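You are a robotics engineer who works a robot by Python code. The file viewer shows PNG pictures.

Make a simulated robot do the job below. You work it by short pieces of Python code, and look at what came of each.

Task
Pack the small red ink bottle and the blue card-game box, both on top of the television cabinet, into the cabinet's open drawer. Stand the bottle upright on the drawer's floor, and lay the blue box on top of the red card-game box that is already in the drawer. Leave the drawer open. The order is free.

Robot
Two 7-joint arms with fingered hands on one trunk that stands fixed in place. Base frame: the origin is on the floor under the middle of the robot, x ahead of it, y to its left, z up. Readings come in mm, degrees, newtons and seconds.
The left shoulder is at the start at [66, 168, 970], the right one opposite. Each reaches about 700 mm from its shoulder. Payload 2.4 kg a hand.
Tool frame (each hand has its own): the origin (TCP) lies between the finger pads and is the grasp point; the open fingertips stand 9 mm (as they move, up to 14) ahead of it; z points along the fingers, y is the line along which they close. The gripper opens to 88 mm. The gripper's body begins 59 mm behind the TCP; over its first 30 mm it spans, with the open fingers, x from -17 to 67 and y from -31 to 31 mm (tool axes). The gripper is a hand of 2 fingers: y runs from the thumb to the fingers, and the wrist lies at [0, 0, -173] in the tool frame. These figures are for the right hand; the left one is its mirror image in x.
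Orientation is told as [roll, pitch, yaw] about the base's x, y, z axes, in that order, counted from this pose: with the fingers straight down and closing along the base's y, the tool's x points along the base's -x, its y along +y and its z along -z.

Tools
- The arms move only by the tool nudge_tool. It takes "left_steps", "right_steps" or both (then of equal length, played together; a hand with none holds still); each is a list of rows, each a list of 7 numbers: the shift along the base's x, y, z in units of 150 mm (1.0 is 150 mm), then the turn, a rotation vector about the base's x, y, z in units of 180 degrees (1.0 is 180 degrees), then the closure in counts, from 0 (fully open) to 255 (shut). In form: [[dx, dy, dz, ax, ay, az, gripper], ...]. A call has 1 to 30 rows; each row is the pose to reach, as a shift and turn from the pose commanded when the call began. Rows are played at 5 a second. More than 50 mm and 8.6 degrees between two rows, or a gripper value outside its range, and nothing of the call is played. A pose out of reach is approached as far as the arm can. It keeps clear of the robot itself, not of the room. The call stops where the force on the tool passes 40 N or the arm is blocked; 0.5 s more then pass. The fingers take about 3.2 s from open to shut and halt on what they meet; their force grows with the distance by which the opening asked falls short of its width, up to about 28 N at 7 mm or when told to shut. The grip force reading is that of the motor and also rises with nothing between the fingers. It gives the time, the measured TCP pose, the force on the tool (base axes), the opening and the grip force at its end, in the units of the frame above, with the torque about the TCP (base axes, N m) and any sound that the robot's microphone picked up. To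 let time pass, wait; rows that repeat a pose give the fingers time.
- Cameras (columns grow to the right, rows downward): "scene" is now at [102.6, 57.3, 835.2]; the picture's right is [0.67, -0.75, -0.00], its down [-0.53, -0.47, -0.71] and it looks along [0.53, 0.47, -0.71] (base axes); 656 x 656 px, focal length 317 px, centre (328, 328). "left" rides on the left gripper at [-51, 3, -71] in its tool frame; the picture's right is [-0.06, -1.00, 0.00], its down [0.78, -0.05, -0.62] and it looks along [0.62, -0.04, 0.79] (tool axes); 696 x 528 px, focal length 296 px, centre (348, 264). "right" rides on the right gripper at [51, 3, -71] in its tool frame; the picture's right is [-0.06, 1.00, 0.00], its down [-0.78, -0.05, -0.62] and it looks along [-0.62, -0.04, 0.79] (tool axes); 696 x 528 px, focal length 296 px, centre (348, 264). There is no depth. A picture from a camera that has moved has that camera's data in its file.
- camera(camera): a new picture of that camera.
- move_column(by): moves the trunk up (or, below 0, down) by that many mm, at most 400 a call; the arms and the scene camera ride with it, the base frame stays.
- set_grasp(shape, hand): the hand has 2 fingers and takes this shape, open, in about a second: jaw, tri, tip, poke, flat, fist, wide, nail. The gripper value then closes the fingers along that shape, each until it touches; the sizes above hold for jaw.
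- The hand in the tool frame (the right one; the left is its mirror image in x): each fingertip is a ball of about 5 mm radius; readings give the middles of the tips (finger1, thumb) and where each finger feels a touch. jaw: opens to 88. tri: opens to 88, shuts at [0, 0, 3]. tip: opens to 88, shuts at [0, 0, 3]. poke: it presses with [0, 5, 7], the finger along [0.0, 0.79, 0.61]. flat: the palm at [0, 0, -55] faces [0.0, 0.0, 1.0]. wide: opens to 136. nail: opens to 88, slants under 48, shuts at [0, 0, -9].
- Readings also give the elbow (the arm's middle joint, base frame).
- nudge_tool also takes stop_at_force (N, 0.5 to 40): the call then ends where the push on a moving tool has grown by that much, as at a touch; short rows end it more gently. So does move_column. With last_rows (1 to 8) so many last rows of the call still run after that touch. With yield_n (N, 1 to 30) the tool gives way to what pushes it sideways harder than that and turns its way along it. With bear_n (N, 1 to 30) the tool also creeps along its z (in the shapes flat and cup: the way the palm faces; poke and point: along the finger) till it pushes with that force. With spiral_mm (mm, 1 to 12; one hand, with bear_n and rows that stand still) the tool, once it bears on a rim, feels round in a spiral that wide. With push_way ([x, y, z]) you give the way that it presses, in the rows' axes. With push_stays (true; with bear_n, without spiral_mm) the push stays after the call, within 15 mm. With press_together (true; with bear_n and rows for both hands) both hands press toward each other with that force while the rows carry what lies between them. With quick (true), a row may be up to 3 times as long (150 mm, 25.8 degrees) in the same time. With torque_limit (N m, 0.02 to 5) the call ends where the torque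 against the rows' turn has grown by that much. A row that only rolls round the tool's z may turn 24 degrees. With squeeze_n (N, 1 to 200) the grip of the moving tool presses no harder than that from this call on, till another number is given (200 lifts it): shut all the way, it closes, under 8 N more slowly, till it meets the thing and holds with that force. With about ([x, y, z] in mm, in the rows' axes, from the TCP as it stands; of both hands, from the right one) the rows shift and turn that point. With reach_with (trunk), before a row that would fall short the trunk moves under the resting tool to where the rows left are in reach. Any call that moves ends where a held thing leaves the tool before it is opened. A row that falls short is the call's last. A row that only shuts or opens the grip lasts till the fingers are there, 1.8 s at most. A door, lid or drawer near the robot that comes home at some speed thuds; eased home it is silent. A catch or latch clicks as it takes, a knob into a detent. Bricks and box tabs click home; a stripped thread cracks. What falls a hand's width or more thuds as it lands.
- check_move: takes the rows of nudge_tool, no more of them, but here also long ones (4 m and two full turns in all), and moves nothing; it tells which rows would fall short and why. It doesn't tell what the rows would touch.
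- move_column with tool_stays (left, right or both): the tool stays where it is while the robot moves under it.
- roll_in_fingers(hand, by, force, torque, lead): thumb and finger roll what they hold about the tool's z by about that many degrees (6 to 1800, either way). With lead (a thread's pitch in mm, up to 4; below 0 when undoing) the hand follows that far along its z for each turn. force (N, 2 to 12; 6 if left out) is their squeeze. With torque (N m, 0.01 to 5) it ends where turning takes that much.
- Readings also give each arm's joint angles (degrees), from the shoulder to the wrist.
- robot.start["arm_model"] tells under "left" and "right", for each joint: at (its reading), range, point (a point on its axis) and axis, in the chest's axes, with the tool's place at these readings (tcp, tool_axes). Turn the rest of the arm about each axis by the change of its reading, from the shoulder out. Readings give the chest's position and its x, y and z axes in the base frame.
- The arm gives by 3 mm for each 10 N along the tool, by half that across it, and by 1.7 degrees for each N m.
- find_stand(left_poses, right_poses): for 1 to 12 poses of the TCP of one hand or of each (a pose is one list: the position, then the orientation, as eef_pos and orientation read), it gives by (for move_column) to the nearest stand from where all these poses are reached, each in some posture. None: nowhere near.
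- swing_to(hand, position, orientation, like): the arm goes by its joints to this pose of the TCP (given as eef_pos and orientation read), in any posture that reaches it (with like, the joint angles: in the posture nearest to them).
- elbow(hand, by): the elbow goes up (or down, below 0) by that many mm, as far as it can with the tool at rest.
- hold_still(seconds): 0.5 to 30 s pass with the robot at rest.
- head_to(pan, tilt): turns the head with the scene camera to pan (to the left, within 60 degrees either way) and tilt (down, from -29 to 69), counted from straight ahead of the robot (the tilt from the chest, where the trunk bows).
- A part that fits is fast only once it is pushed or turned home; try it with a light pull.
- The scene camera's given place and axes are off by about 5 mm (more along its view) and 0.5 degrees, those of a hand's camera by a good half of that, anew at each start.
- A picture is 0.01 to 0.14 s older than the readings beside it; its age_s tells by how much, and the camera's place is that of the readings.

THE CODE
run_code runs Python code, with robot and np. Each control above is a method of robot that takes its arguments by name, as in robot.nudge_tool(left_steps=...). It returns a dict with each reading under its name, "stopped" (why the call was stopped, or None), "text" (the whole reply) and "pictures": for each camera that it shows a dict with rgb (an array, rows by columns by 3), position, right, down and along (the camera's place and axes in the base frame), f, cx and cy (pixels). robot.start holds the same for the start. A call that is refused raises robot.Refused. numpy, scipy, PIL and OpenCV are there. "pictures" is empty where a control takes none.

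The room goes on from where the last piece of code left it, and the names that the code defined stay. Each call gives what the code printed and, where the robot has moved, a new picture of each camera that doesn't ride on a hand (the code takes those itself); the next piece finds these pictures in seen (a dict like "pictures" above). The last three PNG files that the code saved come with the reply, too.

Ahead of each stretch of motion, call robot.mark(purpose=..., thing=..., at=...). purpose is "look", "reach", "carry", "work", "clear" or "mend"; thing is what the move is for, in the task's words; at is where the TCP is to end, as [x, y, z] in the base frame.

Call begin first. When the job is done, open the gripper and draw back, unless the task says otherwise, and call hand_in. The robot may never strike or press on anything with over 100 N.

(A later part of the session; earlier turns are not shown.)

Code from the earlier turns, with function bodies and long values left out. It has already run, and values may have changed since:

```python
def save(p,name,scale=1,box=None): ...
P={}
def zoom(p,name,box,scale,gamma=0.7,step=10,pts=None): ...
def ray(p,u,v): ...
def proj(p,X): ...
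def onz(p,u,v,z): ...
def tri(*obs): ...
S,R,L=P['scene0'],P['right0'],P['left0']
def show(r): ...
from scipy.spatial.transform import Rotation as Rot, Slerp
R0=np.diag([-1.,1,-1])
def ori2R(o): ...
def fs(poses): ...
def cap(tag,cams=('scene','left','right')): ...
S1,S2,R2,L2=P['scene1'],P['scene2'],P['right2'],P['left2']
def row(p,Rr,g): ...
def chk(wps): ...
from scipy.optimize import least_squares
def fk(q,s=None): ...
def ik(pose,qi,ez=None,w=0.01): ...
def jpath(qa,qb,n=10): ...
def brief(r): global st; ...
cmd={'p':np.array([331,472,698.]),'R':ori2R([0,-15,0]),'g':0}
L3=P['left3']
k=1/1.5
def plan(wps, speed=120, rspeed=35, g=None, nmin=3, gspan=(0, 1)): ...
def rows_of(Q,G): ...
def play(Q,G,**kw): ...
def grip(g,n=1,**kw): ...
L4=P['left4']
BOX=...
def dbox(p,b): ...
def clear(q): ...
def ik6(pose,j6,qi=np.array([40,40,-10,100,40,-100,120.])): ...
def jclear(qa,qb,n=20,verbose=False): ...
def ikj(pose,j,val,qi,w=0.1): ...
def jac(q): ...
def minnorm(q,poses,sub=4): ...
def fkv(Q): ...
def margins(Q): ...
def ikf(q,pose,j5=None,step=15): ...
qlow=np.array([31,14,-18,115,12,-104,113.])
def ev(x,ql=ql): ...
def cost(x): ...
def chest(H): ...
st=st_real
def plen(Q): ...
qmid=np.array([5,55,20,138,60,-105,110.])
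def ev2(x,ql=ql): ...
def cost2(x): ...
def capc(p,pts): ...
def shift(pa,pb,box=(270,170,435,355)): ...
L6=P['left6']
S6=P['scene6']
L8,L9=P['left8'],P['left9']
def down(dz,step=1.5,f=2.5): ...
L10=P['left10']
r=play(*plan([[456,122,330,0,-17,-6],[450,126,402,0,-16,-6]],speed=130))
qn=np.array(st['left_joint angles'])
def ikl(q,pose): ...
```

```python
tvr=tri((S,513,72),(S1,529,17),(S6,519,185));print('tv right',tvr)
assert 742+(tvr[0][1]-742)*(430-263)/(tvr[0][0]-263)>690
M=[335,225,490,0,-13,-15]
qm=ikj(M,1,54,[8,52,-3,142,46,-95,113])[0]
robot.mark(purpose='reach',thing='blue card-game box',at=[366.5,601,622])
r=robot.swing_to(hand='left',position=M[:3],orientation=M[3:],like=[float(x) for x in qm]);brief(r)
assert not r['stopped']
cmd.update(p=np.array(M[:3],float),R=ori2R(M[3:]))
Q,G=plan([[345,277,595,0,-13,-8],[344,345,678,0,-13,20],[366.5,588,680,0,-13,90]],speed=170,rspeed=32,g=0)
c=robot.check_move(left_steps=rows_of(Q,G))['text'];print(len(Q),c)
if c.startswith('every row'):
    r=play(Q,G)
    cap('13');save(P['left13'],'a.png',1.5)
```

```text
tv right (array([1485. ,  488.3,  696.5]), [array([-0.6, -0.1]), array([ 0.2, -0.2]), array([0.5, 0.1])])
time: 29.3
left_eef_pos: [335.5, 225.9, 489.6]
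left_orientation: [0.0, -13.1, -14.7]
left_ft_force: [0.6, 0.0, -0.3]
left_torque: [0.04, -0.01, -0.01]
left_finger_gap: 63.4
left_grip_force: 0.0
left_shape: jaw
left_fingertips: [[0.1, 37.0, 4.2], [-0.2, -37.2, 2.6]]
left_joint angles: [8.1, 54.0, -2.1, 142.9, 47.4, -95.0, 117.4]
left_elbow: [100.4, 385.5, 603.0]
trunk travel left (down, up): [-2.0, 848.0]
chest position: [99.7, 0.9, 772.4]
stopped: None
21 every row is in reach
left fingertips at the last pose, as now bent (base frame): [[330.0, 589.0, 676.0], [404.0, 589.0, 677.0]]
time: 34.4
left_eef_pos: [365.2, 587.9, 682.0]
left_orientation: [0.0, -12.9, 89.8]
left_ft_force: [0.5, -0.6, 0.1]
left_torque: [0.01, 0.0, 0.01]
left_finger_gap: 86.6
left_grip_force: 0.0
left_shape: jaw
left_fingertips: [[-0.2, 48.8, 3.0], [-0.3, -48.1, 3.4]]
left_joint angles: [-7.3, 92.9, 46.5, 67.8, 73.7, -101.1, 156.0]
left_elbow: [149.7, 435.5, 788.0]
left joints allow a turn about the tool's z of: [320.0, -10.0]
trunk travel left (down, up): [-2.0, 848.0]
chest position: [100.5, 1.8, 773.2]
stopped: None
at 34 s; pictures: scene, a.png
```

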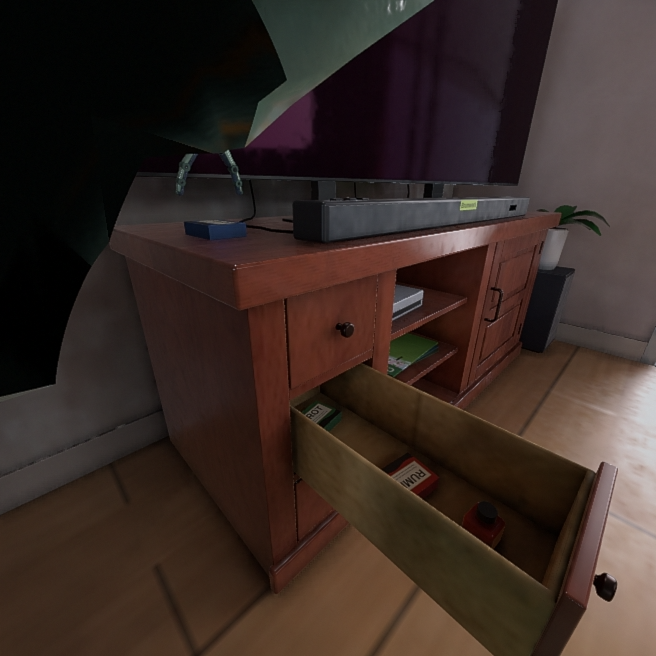

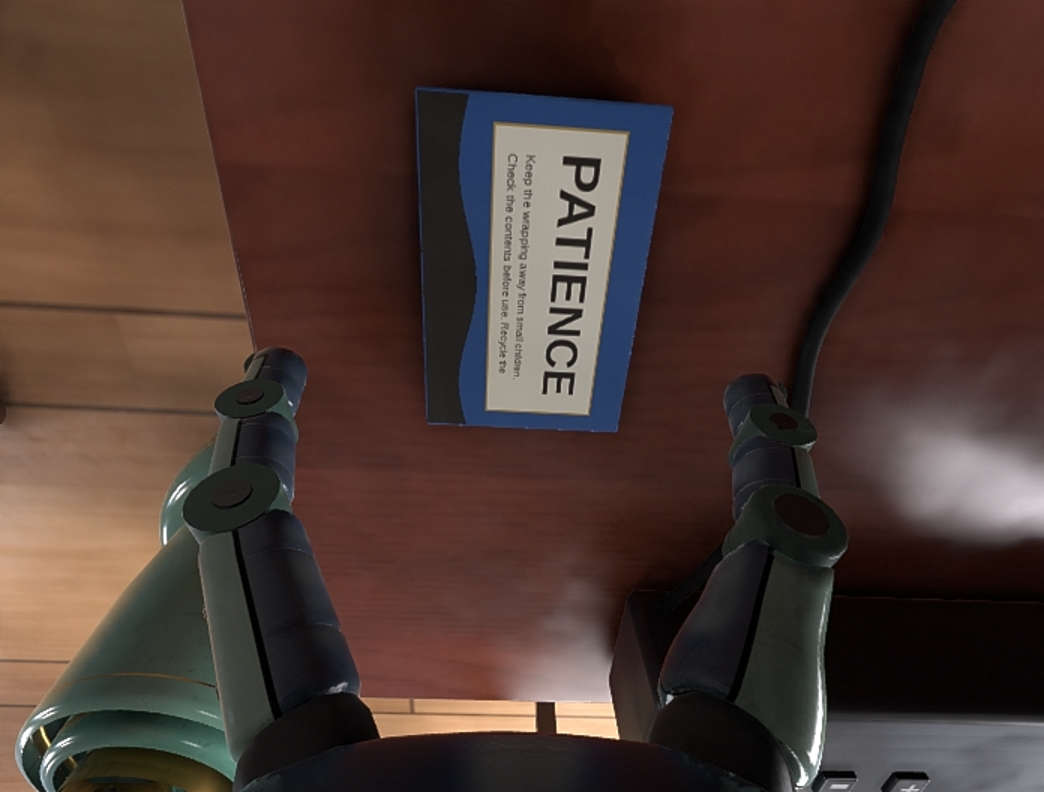

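```python
L13=P['left13']
print(tri((L13,427*k,424*k),(L3,265*k,281*k),(L4,101*k,422*k)),tri((L13,618*k,432*k),(L3,228*k,34*k)),sep='\n')
C=np.array([onz(L13,u*k,v*k,629.5) for u,v in [(415,87),(674,105),(618,432),(427,424)]]);print(C.round(1),C.mean(0))
print([onz(L13,u*k,v*k,611).round(0) for u,v in [(803,380),(830,305),(880,205),(905,100)]])
```

```text
(array([336.7, 550.1, 635.3]), [array([-4.6, -0.3]), array([ 3.1, -3.5]), array([-6.4, -1.1])])
(array([399.7, 550.9, 636.2]), [array([-4. , -0.5]), array([-2. , -6.6])])
[[338.  642.8 629.5]
 [403.5 643.  629.5]
 [403.8 546.9 629.5]
 [337.8 546.8 629.5]] [370.78680669 594.85323274 629.5       ]
[array([476., 562., 611.]), array([476., 591., 611.]), array([480., 623., 611.]), array([476., 651., 611.])]
at 34 s; pictures: none, as the robot has not moved
```

```python
print([ (proj(L13,np.array(st['left_eef_pos'])+ori2R(st['left_orientation']).as_matrix()@R0@np.array(t))*1.5).round(0) for t in st['left_fingertips']])
def Lo(n,u,v): return ('left',P['left'+n],u/1.5,v/1.5)
def So(n,u,v): return ('scene',P['scene'+n],u,v)
def Ro(n,u,v): return ('right',P['right'+n],u,v)
OB={'blueA':[Lo('13',427,424),Lo('3',265,281),Lo('4',101,422),So('0',193,196),So('1',160,99.5)],
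'blueB':[Lo('13',618,432),Lo('3',228,34)],
'blueC':[Lo('13',415,87),So('0',163.7,181.7),So('1',127.5,91.3)],
'blueD':[Lo('13',674,105),So('0',196,171.5),So('1',166,85.5)],
'blueAb':[Lo('3',298,271),Lo('4',179,381),So('0',196.5,209),So('1',165.3,119)],
'blueBb':[Lo('3',271,59),Lo('4',96,57)],
'cap':[Lo('3',529.5,272),Lo('4',538,479),So('0',225.5,185.8),So('1',195.5,72)],
'redA':[Lo('6',567,30),Lo('9',343,220),Lo('10',77,226),Lo('12',339,196),Ro('0',438,132),Ro('2',466,164),So('0',396.5,388)],
'redB':[Lo('6',493,38),Lo('9',193,207),Lo('12',187,178),Ro('0',467,133.5),Ro('2',504,167),So('0',376,370)],
'redC':[Lo('6',502,163),Lo('9',224,402),Lo('8',382,140),Lo('12',216,380),Ro('0',481.5,85),Ro('2',527,105)],
'redD':[Lo('6',571,156),Lo('8',493,131),Lo('10',159,623),Ro('0',450.5,82),Ro('2',486.5,100.5)],
'redAb':[Lo('10',162,226),Lo('9',357,221)],
'front':[Lo('3',1031,257),Lo('9',856,643),Lo('6',875,137),So('0',462,473),Ro('0',359.5,67.5),Ro('2',366,86)],
'corner':[Lo('0',552,133.5),Lo('2',582,217),So('0',235,272.5),So('1',203.5,165.5),So('2',178,81)]}
names=list(OB);ci={'left':0,'scene':1,'right':2}
def corr(p,d):
    A=np.array([p['right'],p['down'],p['along']]).T;A2=A@Rot.from_rotvec(np.radians(d[3:])).as_matrix()
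    return dict(p,position=p['position']+A@d[:3],right=A2[:,0],down=A2[:,1],along=A2[:,2])
def fres(x):
    D=x[:18].reshape(3,6);X=x[18:].reshape(-1,3);e=[]
    for i,n in enumerate(names):
        for c,p,u,v in OB[n]: e+=list(proj(corr(p,D[ci[c]]),X[i])-[u,v])
    e+=list((D/np.array([[3,3,3,.3,.3,.3],[5,5,7,.5,.5,.5],[3,3,3,.3,.3,.3]])).ravel())
    return e
x0=np.r_[np.zeros(18),np.concatenate([tri(*[o[1:] for o in OB[n]])[0] for n in names])]
s=least_squares(fres,x0,loss='soft_l1');D=s.x[:18].reshape(3,6);X=dict(zip(names,s.x[18:].reshape(-1,3)))
print(D.round(2),np.std(s.fun[:-18]),np.abs(s.fun[:-18]).max())
for n in names:print(n,X[n].round(1))
print(np.mean([X['blue'+c] for c in 'ABCD'],0),np.mean([X['red'+c] for c in 'ABCD'],0))
```

```text
[array([266., 355.]), array([744., 378.])]
[[-0.41 -3.79 -2.52  0.06  0.3  -0.16]
 [ 1.31  0.77 -8.19  0.22  0.45 -0.2 ]
 [-0.74 -0.2  -1.29  0.1   0.02  0.29]] 0.7569482089967677 2.9087287406354108
blueA [338.5 552.6 631.9]
blueB [403.  553.  632.6]
blueC [338.  647.1 631. ]
blueD [402.6 647.5 632.2]
blueAb [338.5 552.7 609.8]
blueBb [403.  554.2 607.4]
cap [351.3 470.  664.9]
redA [493.2 199.5 271.3]
redB [502.5 261.8 274.6]
redC [410.7 278.5 270.4]
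redD [399.9 215.5 271.4]
redAb [493.2 200.9 248.6]
front [353.3  25.  389.4]
corner [271.5 359.2 607.6]
[370.517356   600.04417256 631.93976091] [451.55039042 238.82362426 271.93983782]
at 34 s; pictures: none, as the robot has not moved
```

```python
robot.mark(purpose='reach',thing='blue card-game box',at=[371,600,621.5])
Q,G=plan([[371,599.7,621.5,0,-13,90.3]],speed=70)
c=robot.check_move(left_steps=rows_of(Q,G))['text'];print(c)
assert c.startswith('every row')
r=play(Q,G)
cap('14');save(P['left14'],'a.png',1.5);zoom(P['scene14'],'b.png',(160,170,280,260),8)
L14=corr(P['left14'],D[0])
```

```text
every row is in reach
left fingertips at the last pose, as now bent (base frame): [[322.0, 600.0, 619.0], [420.0, 601.0, 619.0]]
time: 36.1
left_eef_pos: [371.5, 598.1, 621.2]
left_orientation: [0.1, -12.9, 90.3]
left_ft_force: [0.0, -0.1, -1.0]
left_torque: [0.01, -0.02, 0.02]
left_finger_gap: 86.7
left_grip_force: 0.1
left_shape: jaw
left_fingertips: [[-0.2, 48.8, 3.0], [-0.3, -48.1, 3.4]]
left_joint angles: [-14.5, 92.7, 40.0, 65.5, 78.8, -88.5, 157.3]
left_elbow: [149.3, 438.9, 775.9]
left joints allow a turn about the tool's z of: [330.0, -10.0]
trunk travel left (down, up): [-2.0, 848.0]
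chest position: [100.6, 1.8, 773.2]
stopped: None
at 36 s; pictures: scene, a.png, b.png
```

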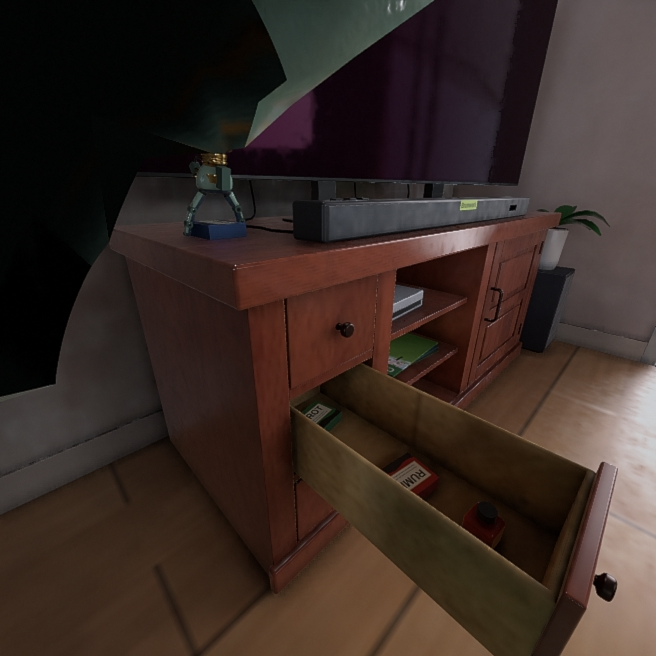

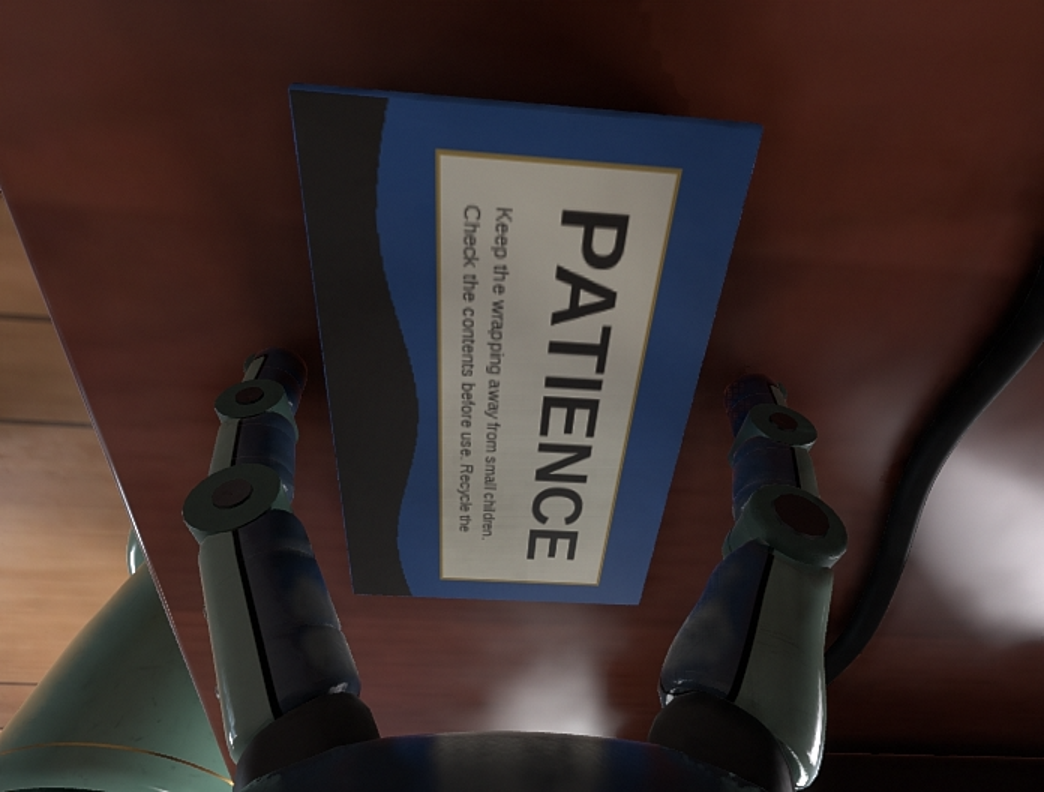

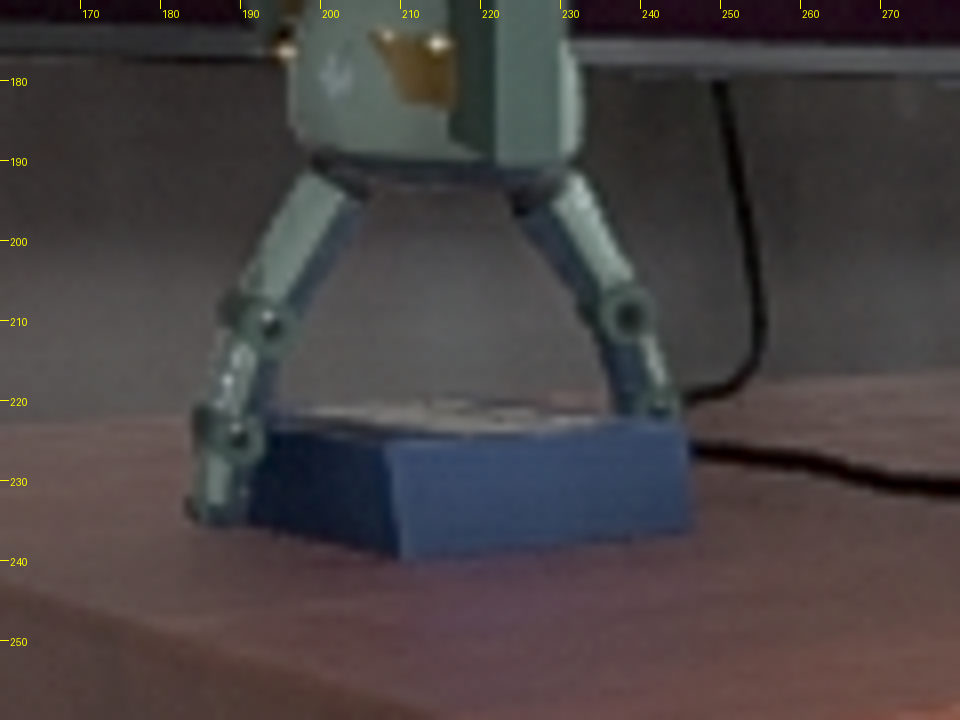

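```python
print(onz(L14,510.7*k,414.7*k,631))
r=grip(255,squeeze_n=20)
cap('15',('left',));save(P['left15'],'a.png',1.5)
gz=st['left_eef_pos'][2]
Q,G=plan([[370,592,655,0,-13,90],[352,480,674,0,-13,62],[340,360,674,0,-13,22],[340,275,655,0,-13,-12]],speed=150,rspeed=30)
print(len(Q),robot.check_move(left_steps=rows_of(Q,G))['text'])
q=np.array(st['left_joint angles'])
def boxclear(q):
    p,Rm,_=fkv(q);Rb=Rm@(ori2R([0,-13,0]).as_matrix()@R0).T
    g=np.array([[a,b,c] for a in np.linspace(-48,48,5) for b in (-43,0,43) for c in (-14,10)])
    Xb=p[:,None]+np.einsum('nij,kj->nki',Rb,g)
    d={n:dbox(Xb,B).min() for n,B in BOX.items()};return {n:int(v) for n,v in d.items() if v<60}
for i,pose in enumerate(Q):
    q=ikl(q,pose)
    if i%2==0 or i==len(Q)-1: print(pose.round(0),q.round(0),fk(q)[2][3].round(0),[int(v) for v in margins(q)[0].values()],boxclear(q))
```

```text
[369.64104065 599.17349246 631.        ]
time: 38.2
left_eef_pos: [371.7, 598.1, 621.5]
left_orientation: [0.1, -12.9, 90.3]
left_ft_force: [0.7, 0.6, 0.3]
left_mean force: [0.14, 0.04, -0.05]
left_torque: [0.01, 0.03, 0.01]
left_finger_gap: 58.0
left_grip_force: 20.0
left_shape: jaw
left_fingertips: [[0.1, 35.7, 4.0], [0.5, -35.2, 3.1]]
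left_touch: [[-0.1, 33.1, 4.2], [0.1, -32.2, 2.6]]
left_joint angles: [-14.5, 92.7, 40.0, 65.5, 78.8, -88.5, 157.3]
left_elbow: [149.3, 438.9, 775.9]
left joints allow a turn about the tool's z of: [330.0, -10.0]
trunk travel left (down, up): [-2.0, 848.0]
chest position: [100.6, 1.8, 773.2]
stopped: None
21 every row is in reach
left fingertips at the last pose, as now bent (base frame): [[348.0, 309.0, 651.0], [333.0, 241.0, 652.0]]
[371. 598. 633.   0. -13.  90.] [-14.  93.  41.  65.  79. -90. 157.] [153. 437. 781.] [162, 133, 43, 84, -29, 371] {'top': 11, 'body': 49}
[368. 580. 661.   0. -13.  88.] [ -8.  91.  44.  72.  74. -98. 158.] [145. 438. 776.] [163, 148, 71, 111, -1, 365] {'top': 39}
[360. 532. 671.   0. -13.  76.] [  -4.   82.   50.   89.   69. -108.  155.] [125. 439. 745.] [152, 139, 66, 121, 7, 347] {'top': 48, 'bar': 35}
[352. 481. 674.   0. -13.  62.] [  -8.   78.   58.  105.   73. -112.  152.] [111. 437. 729.] [153, 136, 60, 91, 10, 328] {'top': 51, 'bar': 29}
[347. 444. 674.   0. -13.  51.] [ -13.   76.   62.  114.   77. -112.  149.] [102. 436. 725.] [157, 139, 65, 80, 10, 315] {'top': 52, 'bar': 12}
[343. 409. 674.   0. -13.  40.] [ -13.   75.   63.  122.   81. -112.  145.] [100. 436. 721.] [157, 139, 70, 80, 10, 303] {'top': 51, 'bar': 15}
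[340. 377. 674.   0. -13.  28.] [ -12.   75.   62.  128.   85. -111.  141.] [100. 436. 721.] [157, 140, 76, 79, 10, 289] {'top': 51, 'bar': 34}
[340. 346. 673.   0. -13.  17.] [ -12.   76.   61.  132.   89. -108.  137.] [105. 437. 726.] [156, 142, 84, 83, 12, 274] {'top': 51, 'bar': 47}
[340. 317. 668.   0. -13.   5.] [ -12.   78.   59.  136.   92. -104.  132.] [110. 438. 732.] [156, 142, 86, 95, 21, 259] {'top': 46, 'bar': 47}
[340. 289. 660.   0. -13.  -6.] [-12.  81.  56. 140.  93. -99. 127.] [117. 439. 741.] [156, 142, 90, 114, 37, 244] {'top': 44}
[340. 275. 655.   0. -13. -12.] [-13.  82.  55. 141.  94. -96. 124.] [121. 439. 746.] [156, 143, 93, 126, 47, 236] {'top': 46}
at 38 s; pictures: scene, a.png
```

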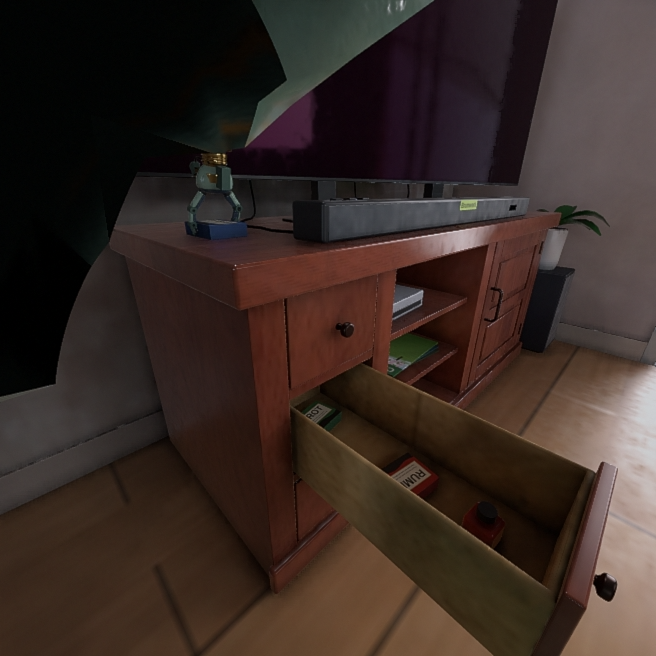

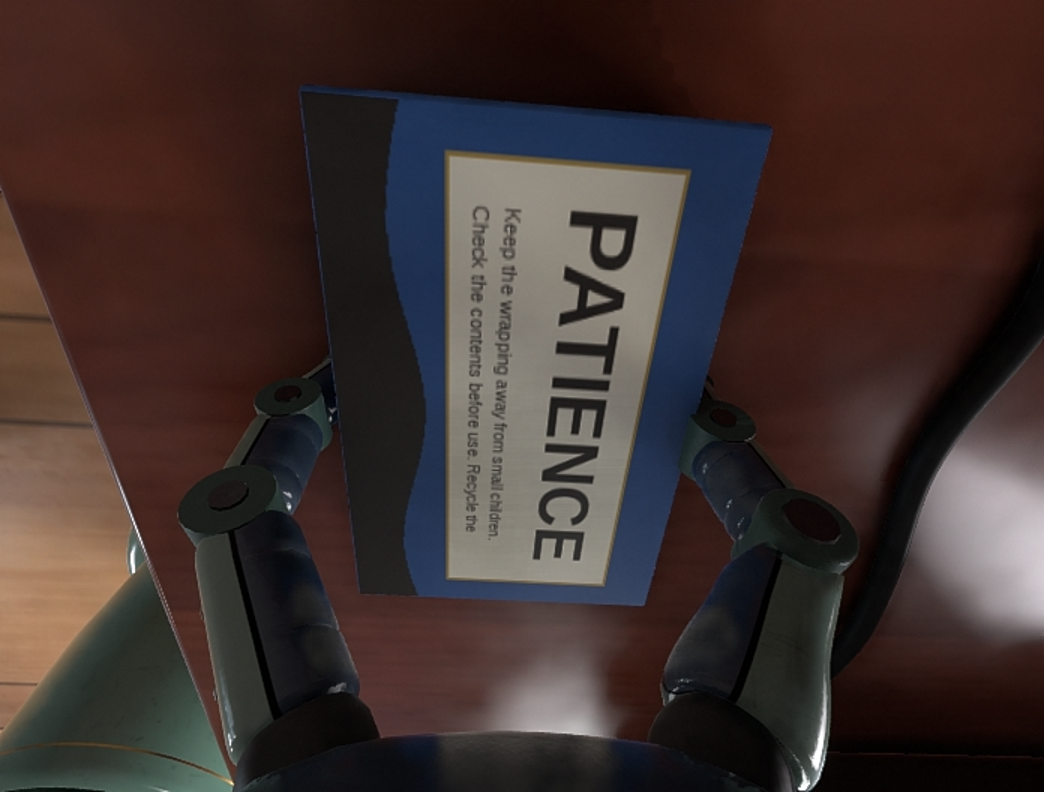

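```python
robot.mark(purpose='carry',thing='blue card-game box',at=[451,239,284])
r=play(*plan([[370.5,598,640,0,-13,90.3],[364,583,660,0,-13,88]],speed=80))
cap('16',('left',));save(P['left16'],'b.png',1.5)
sh=shift(P['left15'],P['left16'],(230,70,450,400));print(sh)
if not r['stopped'] and np.hypot(*sh[0])<5 and sh[1]>0.3:
    Q,G=plan([[330,470,674,0,-13,62],[326,370,674,0,-13,25],[340,272,655,0,-13,-16]],speed=150,rspeed=32)
    c=robot.check_move(left_steps=rows_of(Q,G))['text'];print(c)
    assert c.startswith('every row')
    r=play(Q,G)
    cap('17');save(P['left17'],'a.png',1.5)
```

```text
time: 39.6
left_eef_pos: [364.2, 581.5, 659.3]
left_orientation: [0.0, -12.8, 88.0]
left_ft_force: [-0.2, -0.7, -1.1]
left_torque: [0.03, -0.01, 0.0]
left_finger_gap: 57.9
left_grip_force: 19.5
left_shape: jaw
left_fingertips: [[0.1, 35.7, 4.0], [0.5, -35.2, 3.1]]
left_touch: [[-0.4, 32.4, 4.2], [0.0, -31.3, 3.0]]
left_joint angles: [-6.6, 89.1, 45.0, 72.6, 72.1, -99.8, 156.6]
left_elbow: [140.0, 435.0, 768.1]
left joints allow a turn about the tool's z of: [320.0, -10.0]
trunk travel left (down, up): [-2.0, 848.0]
chest position: [100.6, 1.9, 773.2]
stopped: None
((0.1662962302503388, -0.10977357932242171), 0.9810450047151542)
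every row is in reach
left fingertips at the last pose, as now bent (base frame): [[351.0, 305.0, 651.0], [331.0, 238.0, 652.0]]
time: 44.3
left_eef_pos: [340.9, 272.2, 654.6]
left_orientation: [-0.3, -13.0, -15.9]
left_ft_force: [-0.2, 0.2, -1.3]
left_torque: [0.0, 0.0, -0.02]
left_finger_gap: 57.9
left_grip_force: 20.1
left_shape: jaw
left_fingertips: [[0.1, 35.7, 4.0], [0.5, -35.2, 3.1]]
left_touch: [[-0.5, 32.6, 4.3], [0.5, -32.1, 2.9]]
left_joint angles: [-21.4, 83.3, 63.1, 141.2, 95.4, -94.3, 120.3]
left_elbow: [119.6, 438.2, 754.2]
left joints allow a turn about the tool's z of: [290.0, -50.0]
trunk travel left (down, up): [-2.0, 848.0]
chest position: [99.8, 0.5, 773.1]
stopped: None
at 44 s; pictures: scene, b.png, a.png
```

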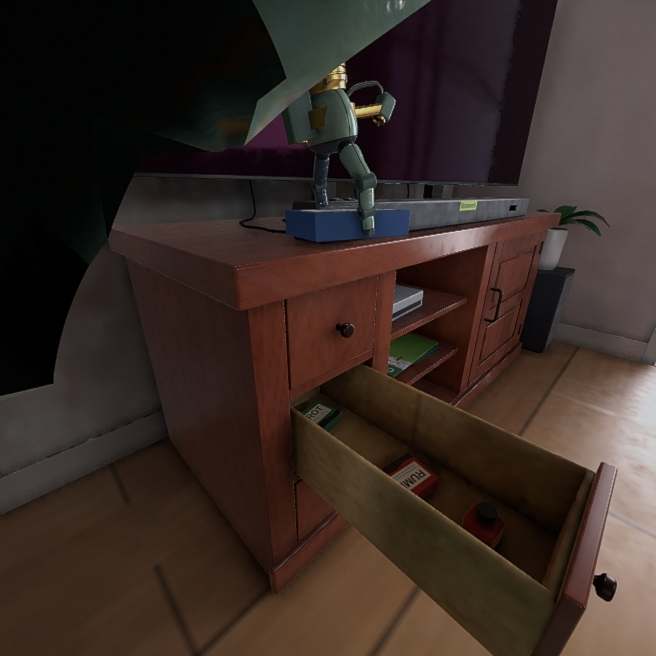

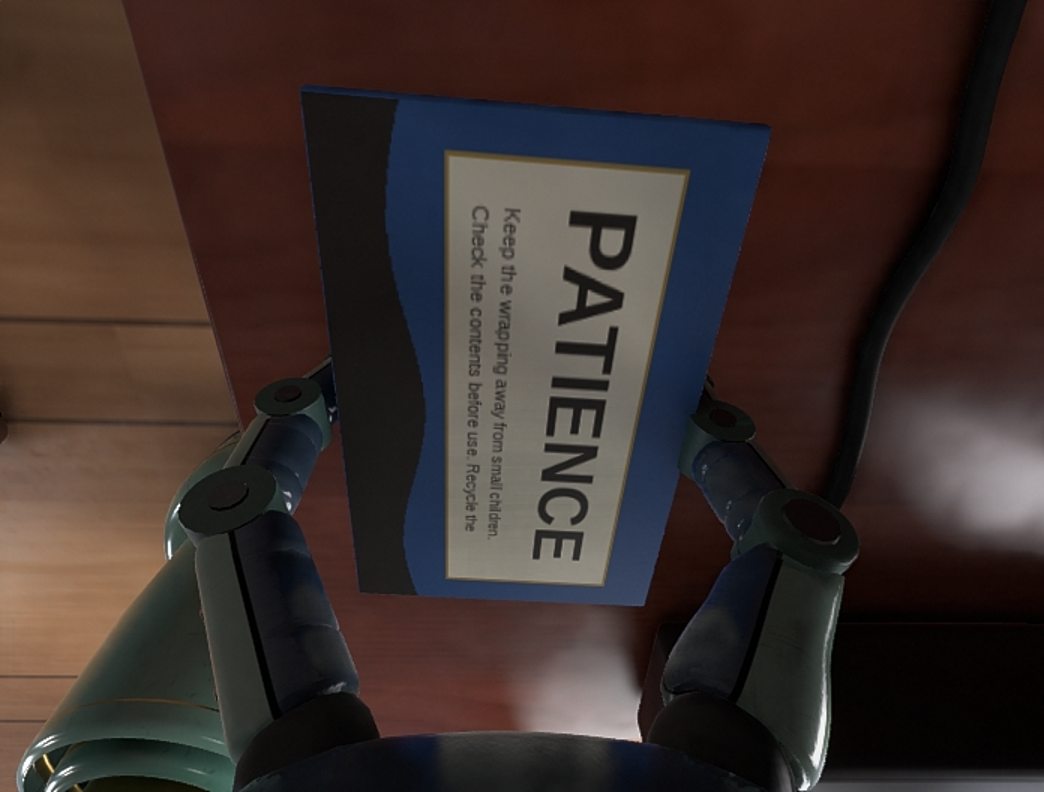

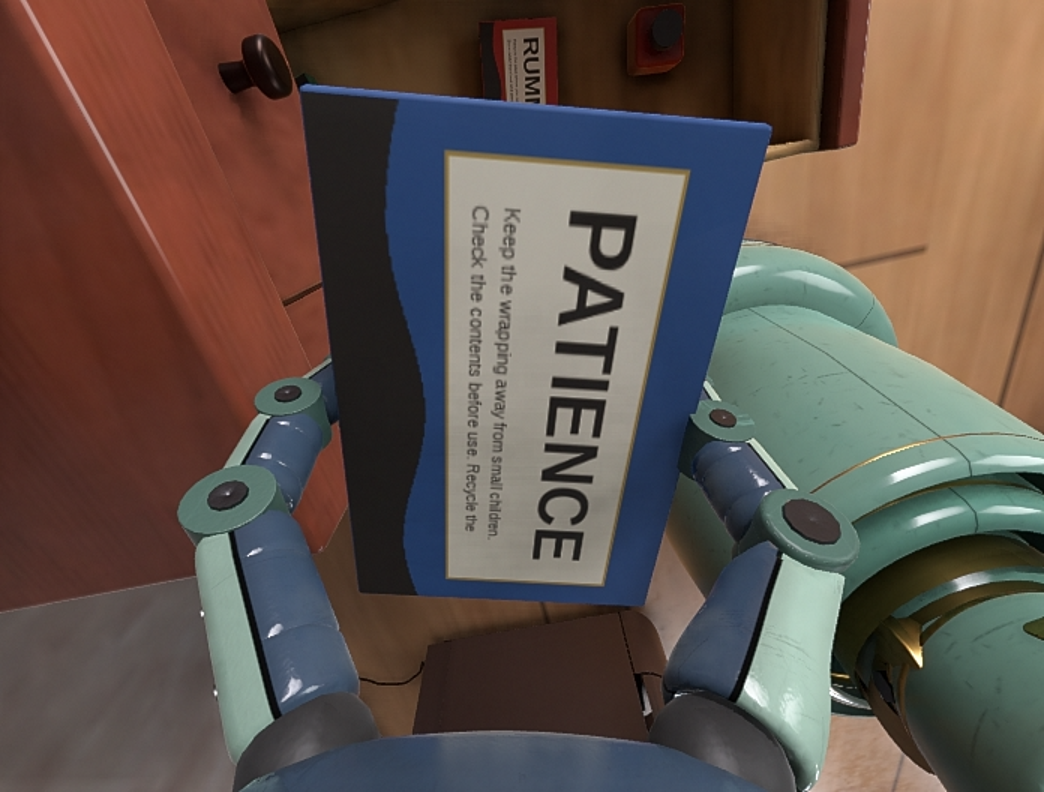

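```python
qa=np.array(st['left_joint angles'])
for M,j2 in (([332,220,482,0,-13,-18],52),([338,215,480,0,-13,-18],54),([342,220,480,0,-13,-18],56),([338,208,478,0,-13,-22],52),([340,215,475,0,-13,-18],52)):
    qm=ikj(M,1,j2,[8,52,-3,142,46,-95,113])[0];Qs=np.linspace(qa,qm,25)
    print('M',M,qm.round(0),{k_:int(v) for k_,v in margins(Qs)[0].items()},boxclear(Qs))
    for j5 in (15,20):
        qb=ikf(qlow,[450,236,410,0,-13,-10],j5);Qs=np.linspace(qm,qb,25)
        print('   ',qb.round(0),{k_:int(v) for k_,v in margins(Qs)[0].items()},boxclear(Qs))
jpath(qm,qb,6)
q=qb
for z in (350,284):
    q=ikf(q,[451,239,z,0,-13,-10]);print(q.round(0),margins(q),boxclear(q))
```

```text
M [332, 220, 482, 0, -13, -18] [  7.  52.  -3. 142.  46. -94. 113.] {'up': 123, 'fore': 32, 'hand': 32, 'cam': 65, 'tcp': 23, 'torso': 191} {'top': 17, 'body': 40}
    [  29.   12.    6.  105.   15. -100.   78.] {'up': 109, 'fore': 30, 'hand': 64, 'cam': 91, 'tcp': 41, 'torso': 167} {'near': 41, 'far': 35}
    [ 28.  18.   1. 105.  20. -98.  84.] {'up': 103, 'fore': 28, 'hand': 66, 'cam': 95, 'tcp': 36, 'torso': 178} {'near': 40, 'far': 35}
M [338, 215, 480, 0, -13, -18] [ 11.  54.  -8. 141.  46. -93. 115.] {'up': 112, 'fore': 28, 'hand': 34, 'cam': 66, 'tcp': 25, 'torso': 193} {'top': 19, 'body': 42}
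    [  29.   12.    6.  105.   15. -100.   78.] {'up': 100, 'fore': 27, 'hand': 68, 'cam': 95, 'tcp': 41, 'torso': 167} {'near': 41, 'far': 35}
    [ 28.  18.   1. 105.  20. -98.  84.] {'up': 97, 'fore': 25, 'hand': 70, 'cam': 99, 'tcp': 41, 'torso': 178} {'near': 41, 'far': 35}
M [342, 220, 480, 0, -13, -18] [ 12.  56.  -8. 139.  47. -91. 116.] {'up': 110, 'fore': 25, 'hand': 34, 'cam': 66, 'tcp': 26, 'torso': 199} {'top': 20, 'body': 42}
    [  29.   12.    6.  105.   15. -100.   78.] {'up': 98, 'fore': 22, 'hand': 65, 'cam': 93, 'tcp': 41, 'torso': 167} {'near': 41, 'far': 35}
    [ 28.  18.   1. 105.  20. -98.  84.] {'up': 94, 'fore': 20, 'hand': 67, 'cam': 96, 'tcp': 41, 'torso': 178} {'near': 41, 'far': 35}
M [338, 208, 478, 0, -13, -22] [ 12.  52.  -9. 140.  45. -94. 111.] {'up': 111, 'fore': 28, 'hand': 33, 'cam': 67, 'tcp': 25, 'torso': 190} {'top': 18, 'body': 40}
    [  29.   12.    6.  105.   15. -100.   78.] {'up': 100, 'fore': 31, 'hand': 70, 'cam': 100, 'tcp': 41, 'torso': 167} {'near': 41, 'far': 35}
    [ 28.  18.   1. 105.  20. -98.  84.] {'up': 97, 'fore': 29, 'hand': 72, 'cam': 103, 'tcp': 39, 'torso': 178} {'near': 41, 'far': 35}
M [340, 215, 475, 0, -13, -18] [ 11.  52.  -8. 140.  45. -93. 114.] {'up': 114, 'fore': 26, 'hand': 31, 'cam': 63, 'tcp': 23, 'torso': 193} {'top': 17, 'body': 39}
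    [  29.   12.    6.  105.   15. -100.   78.] {'up': 103, 'fore': 30, 'hand': 69, 'cam': 97, 'tcp': 41, 'torso': 167} {'near': 41, 'far': 35}
    [ 28.  18.   1. 105.  20. -98.  84.] {'up': 99, 'fore': 28, 'hand': 71, 'cam': 100, 'tcp': 37, 'torso': 178} {'near': 41, 'far': 35}
0.0 [340. 215. 475.] [ -0. -13. -18.] [108. 378. 595.]
0.17 [368. 226. 468.] [  1. -15. -16.] [114. 360. 576.]
0.33 [391. 236. 460.] [  2. -16. -14.] [122. 341. 558.]
0.5 [411. 244. 450.] [  3. -17. -12.] [132. 320. 542.]
0.67 [427. 247. 438.] [  2. -16. -11.] [143. 297. 530.]
0.83 [440. 244. 424.] [  1. -15. -10.] [156. 273. 520.]
1.0 [450. 236. 410.] [ -0. -13. -10.] [169. 249. 513.]
[ 27.  16.   0.  94.  18. -85.  81.] ({'up': np.float64(124.13265058137225), 'fore': np.float64(84.3942038554928), 'hand': np.float64(45.00739181656385), 'cam': np.float64(52.76802039814082), 'tcp': np.float64(37.0000427478696), 'torso': np.float64(170.12441129116553)}, np.float64(1.9624744879187466)) {'near': 36, 'far': 27}
[ 28.  14.  -1.  78.  17. -71.  78.] ({'up': np.float64(128.19171607729933), 'fore': np.float64(44.44129629954567), 'hand': np.float64(28.74127221229142), 'cam': np.float64(26.874319949196206), 'tcp': np.float64(34.83897029387646), 'torso': np.float64(164.02415803388158)}, np.float64(1.9643287314754363)) {'near': 36, 'far': 27}
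at 44 s; pictures: none, as the robot has not moved
```

```python
def boxclear(q):
    p,Rm,_=fkv(q);Rb=Rm@(ori2R([0,-13,0]).as_matrix()@R0).T
    g=np.array([[a,b,c] for a in np.linspace(-48,48,5) for b in (-33,0,33) for c in (-14,10)]+[[a-c*.23,b,c] for a in (-8,8) for b in (-47,47) for c in (0,15,30)])
    Xb=p[:,None]+np.einsum('nij,kj->nki',Rb,g)
    d={n:dbox(Xb,B).min() for n,B in BOX.items()};return {n:int(v) for n,v in d.items() if v<60}
best=None
for M,j2 in (([332,220,482,0,-13,-18],52),([330,218,484,0,-13,-18],56),([328,218,486,0,-13,-20],57),([326,222,488,0,-13,-20],58)):
    qm=ikj(M,1,j2,[8,52,-3,142,46,-95,113])[0];Qs=np.linspace(qa,qm,25)
    qb=ikf(qlow,[450,238,405,0,-13,-10],14);Q2=np.linspace(qm,qb,25)
    f=min(margins(Qs)[0]['fore'],margins(Q2)[0]['fore'])+6;b=boxclear(Qs)['top'];print(M,qm.round(0),round(f),b)
    if qm[3]<143 and (best is None or min(f,b)>best[0]):best=(min(f,b),M,qm)
_,M,qm=best;assert best[0]>=22
r=robot.swing_to(hand='left',position=M[:3],orientation=M[3:],like=[float(x) for x in qm]);brief(r)
assert not r['stopped']
cap('18',('left',));sh=shift(P['left15'],P['left18'],(230,70,450,400));print(sh)
assert np.hypot(*sh[0])<5 and margins(np.linspace(st['left_joint angles'],qb,25))[0]['fore']>15
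B=[450,238,405,0,-13,-10]
r=robot.swing_to(hand='left',position=B[:3],orientation=B[3:],like=[float(x) for x in qb]);brief(r)
cmd.update(p=np.array(B[:3],float),R=ori2R(B[3:]))
cap('19');save(P['left19'],'a.png',1.5);zoom(P['right19'],'b.png',(340,40,690,280),3,step=20)
```

```text
[332, 220, 482, 0, -13, -18] [  7.  52.  -3. 142.  46. -94. 113.] 36 21
[330, 218, 484, 0, -13, -18] [  8.  56.  -5. 142.  47. -92. 116.] 32 25
[328, 218, 486, 0, -13, -20] [  7.  57.  -5. 143.  48. -91. 115.] 31 27
[326, 222, 488, 0, -13, -20] [  5.  58.  -3. 143.  49. -90. 115.] 29 28
time: 46.3
left_eef_pos: [328.9, 216.5, 486.3]
left_orientation: [0.2, -12.9, -20.0]
left_ft_force: [0.1, -0.1, -1.1]
left_torque: [-0.03, -0.01, 0.0]
left_finger_gap: 57.7
left_grip_force: 20.0
left_shape: jaw
left_fingertips: [[0.1, 35.7, 4.0], [0.5, -35.2, 3.1]]
left_touch: [[0.3, 33.2, 4.3], [0.2, -31.6, 3.0]]
left_joint angles: [7.6, 56.1, -4.8, 143.8, 47.3, -92.4, 115.1]
left_elbow: [102.0, 392.7, 613.5]
trunk travel left (down, up): [-2.0, 848.0]
chest position: [99.7, 0.3, 773.2]
stopped: None
((0.06931960550836891, -0.10763437971834833), 0.9565337029916269)
time: 48.1
left_eef_pos: [450.7, 236.6, 405.9]
left_orientation: [0.2, -13.0, -10.0]
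left_ft_force: [0.1, -0.3, -1.2]
left_torque: [-0.01, -0.02, -0.03]
left_finger_gap: 57.7
left_grip_force: 19.9
left_shape: jaw
left_fingertips: [[0.1, 35.7, 4.0], [0.5, -35.2, 3.1]]
left_touch: [[-0.5, 32.8, 3.7], [0.1, -31.9, 3.5]]
left_joint angles: [28.4, 10.1, 7.6, 105.7, 13.2, -99.8, 76.2]
left_elbow: [170.1, 218.7, 502.5]
trunk travel left (down, up): [-2.0, 848.0]
chest position: [98.2, 0.8, 772.8]
stopped: None
at 48 s; pictures: scene, a.png, b.png
```

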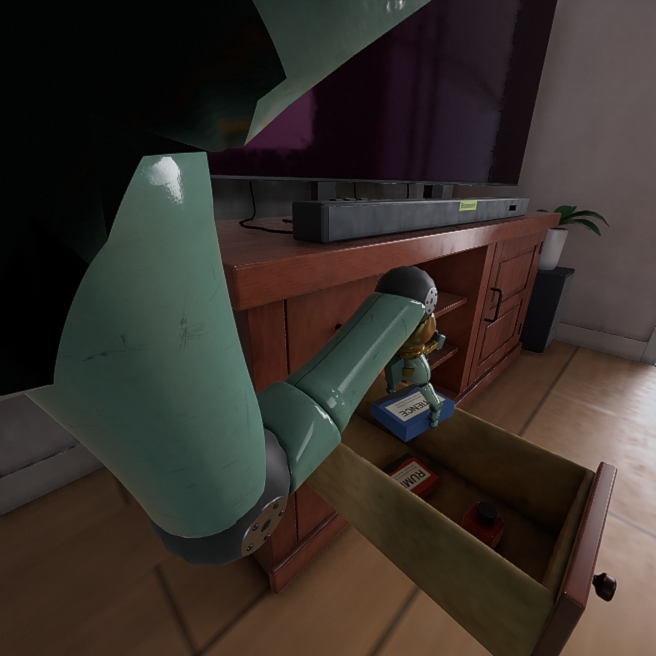

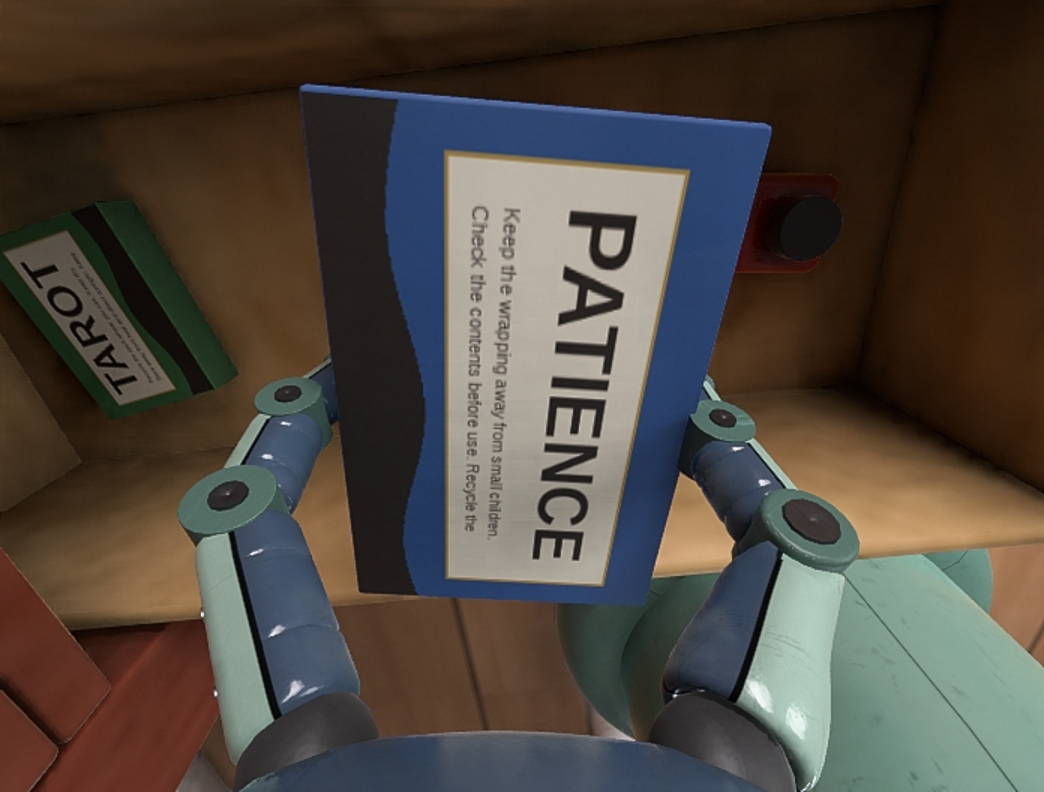

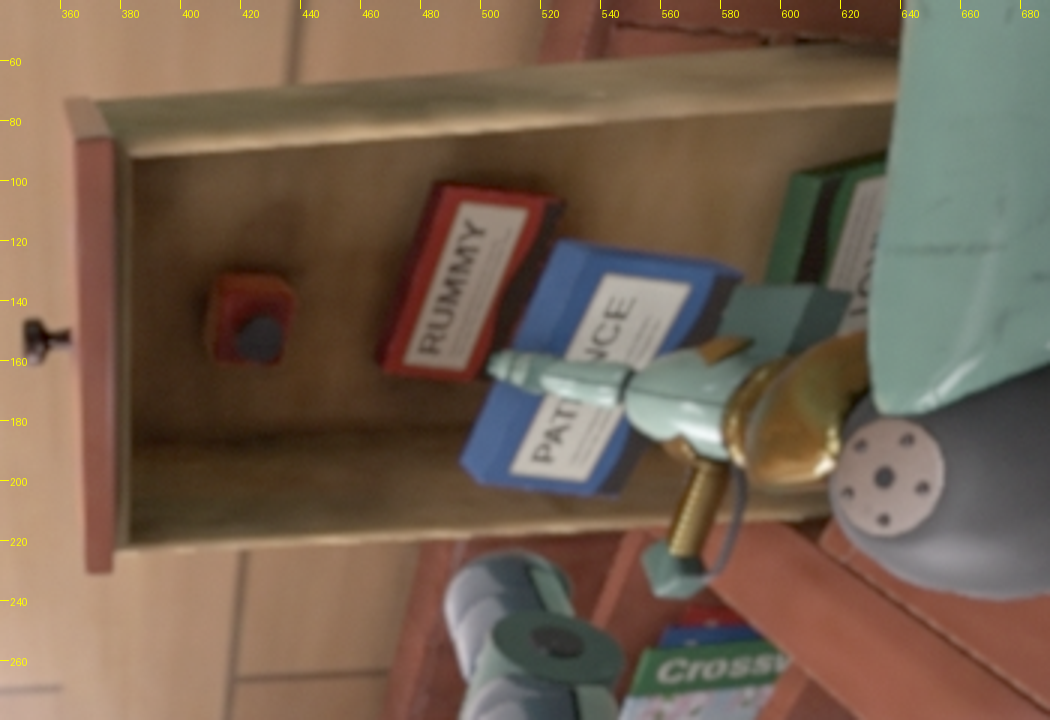

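```python
Q,G=plan([[450.5,239.5,293,0,-13,-9.8]],speed=130)
c=robot.check_move(left_steps=rows_of(Q,G))['text'];print(c);assert c.startswith('every row')
r=play(Q,G);assert not r['stopped']
r=down(16.5)
cap('20');save(P['left20'],'a.png',1.5);zoom(P['right20'],'b.png',(400,70,580,220),6,step=20)
```

```text
every row is in reach
left fingertips at the last pose, as now bent (base frame): [[457.0, 274.0, 289.0], [445.0, 205.0, 290.0]]
time: 49.9
left_eef_pos: [450.8, 237.7, 291.2]
left_orientation: [0.2, -13.0, -10.0]
left_ft_force: [0.2, 0.2, -1.2]
left_torque: [-0.01, 0.02, -0.01]
left_finger_gap: 57.7
left_grip_force: 20.3
left_shape: jaw
left_fingertips: [[0.1, 35.7, 4.0], [0.5, -35.2, 3.1]]
left_touch: [[0.4, 33.0, 4.2], [-0.6, -32.1, 2.8]]
left_joint angles: [27.2, 8.0, 6.5, 81.4, 11.3, -74.4, 71.9]
left_elbow: [163.8, 207.7, 503.5]
left joints allow a turn about the tool's z of: [330.0, -140.0]
trunk travel left (down, up): [-2.0, 848.0]
chest position: [98.2, 0.7, 772.8]
stopped: None
time: 52.3
left_eef_pos: [450.8, 239.1, 282.9]
left_orientation: [0.3, -13.1, -10.0]
left_ft_force: [-0.3, 0.2, 1.8]
left_torque: [0.08, -0.02, 0.0]
left_finger_gap: 57.6
left_grip_force: 20.0
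left_shape: jaw
left_fingertips: [[0.1, 35.7, 4.0], [0.5, -35.2, 3.1]]
left_touch: [[-0.1, 33.2, 4.2], [-0.3, -31.7, 3.3]]
left_joint angles: [27.7, 7.9, 6.5, 78.8, 11.2, -72.2, 71.5]
left_elbow: [165.2, 208.4, 502.4]
left joints allow a turn about the tool's z of: [340.0, -140.0]
trunk travel left (down, up): [-2.0, 848.0]
chest position: [98.0, 0.6, 772.8]
stopped in row 9 (left hand): the force on the tool changed by as much as was asked; the commanded pose now lies on the row's line, as far along as the tool got
stopped: stopped in row 9 (left hand): the force on the tool changed by as much as was asked; the commanded pose now lies on the row's line, as far along as the tool got
at 52 s; pictures: scene, a.png, b.png
```

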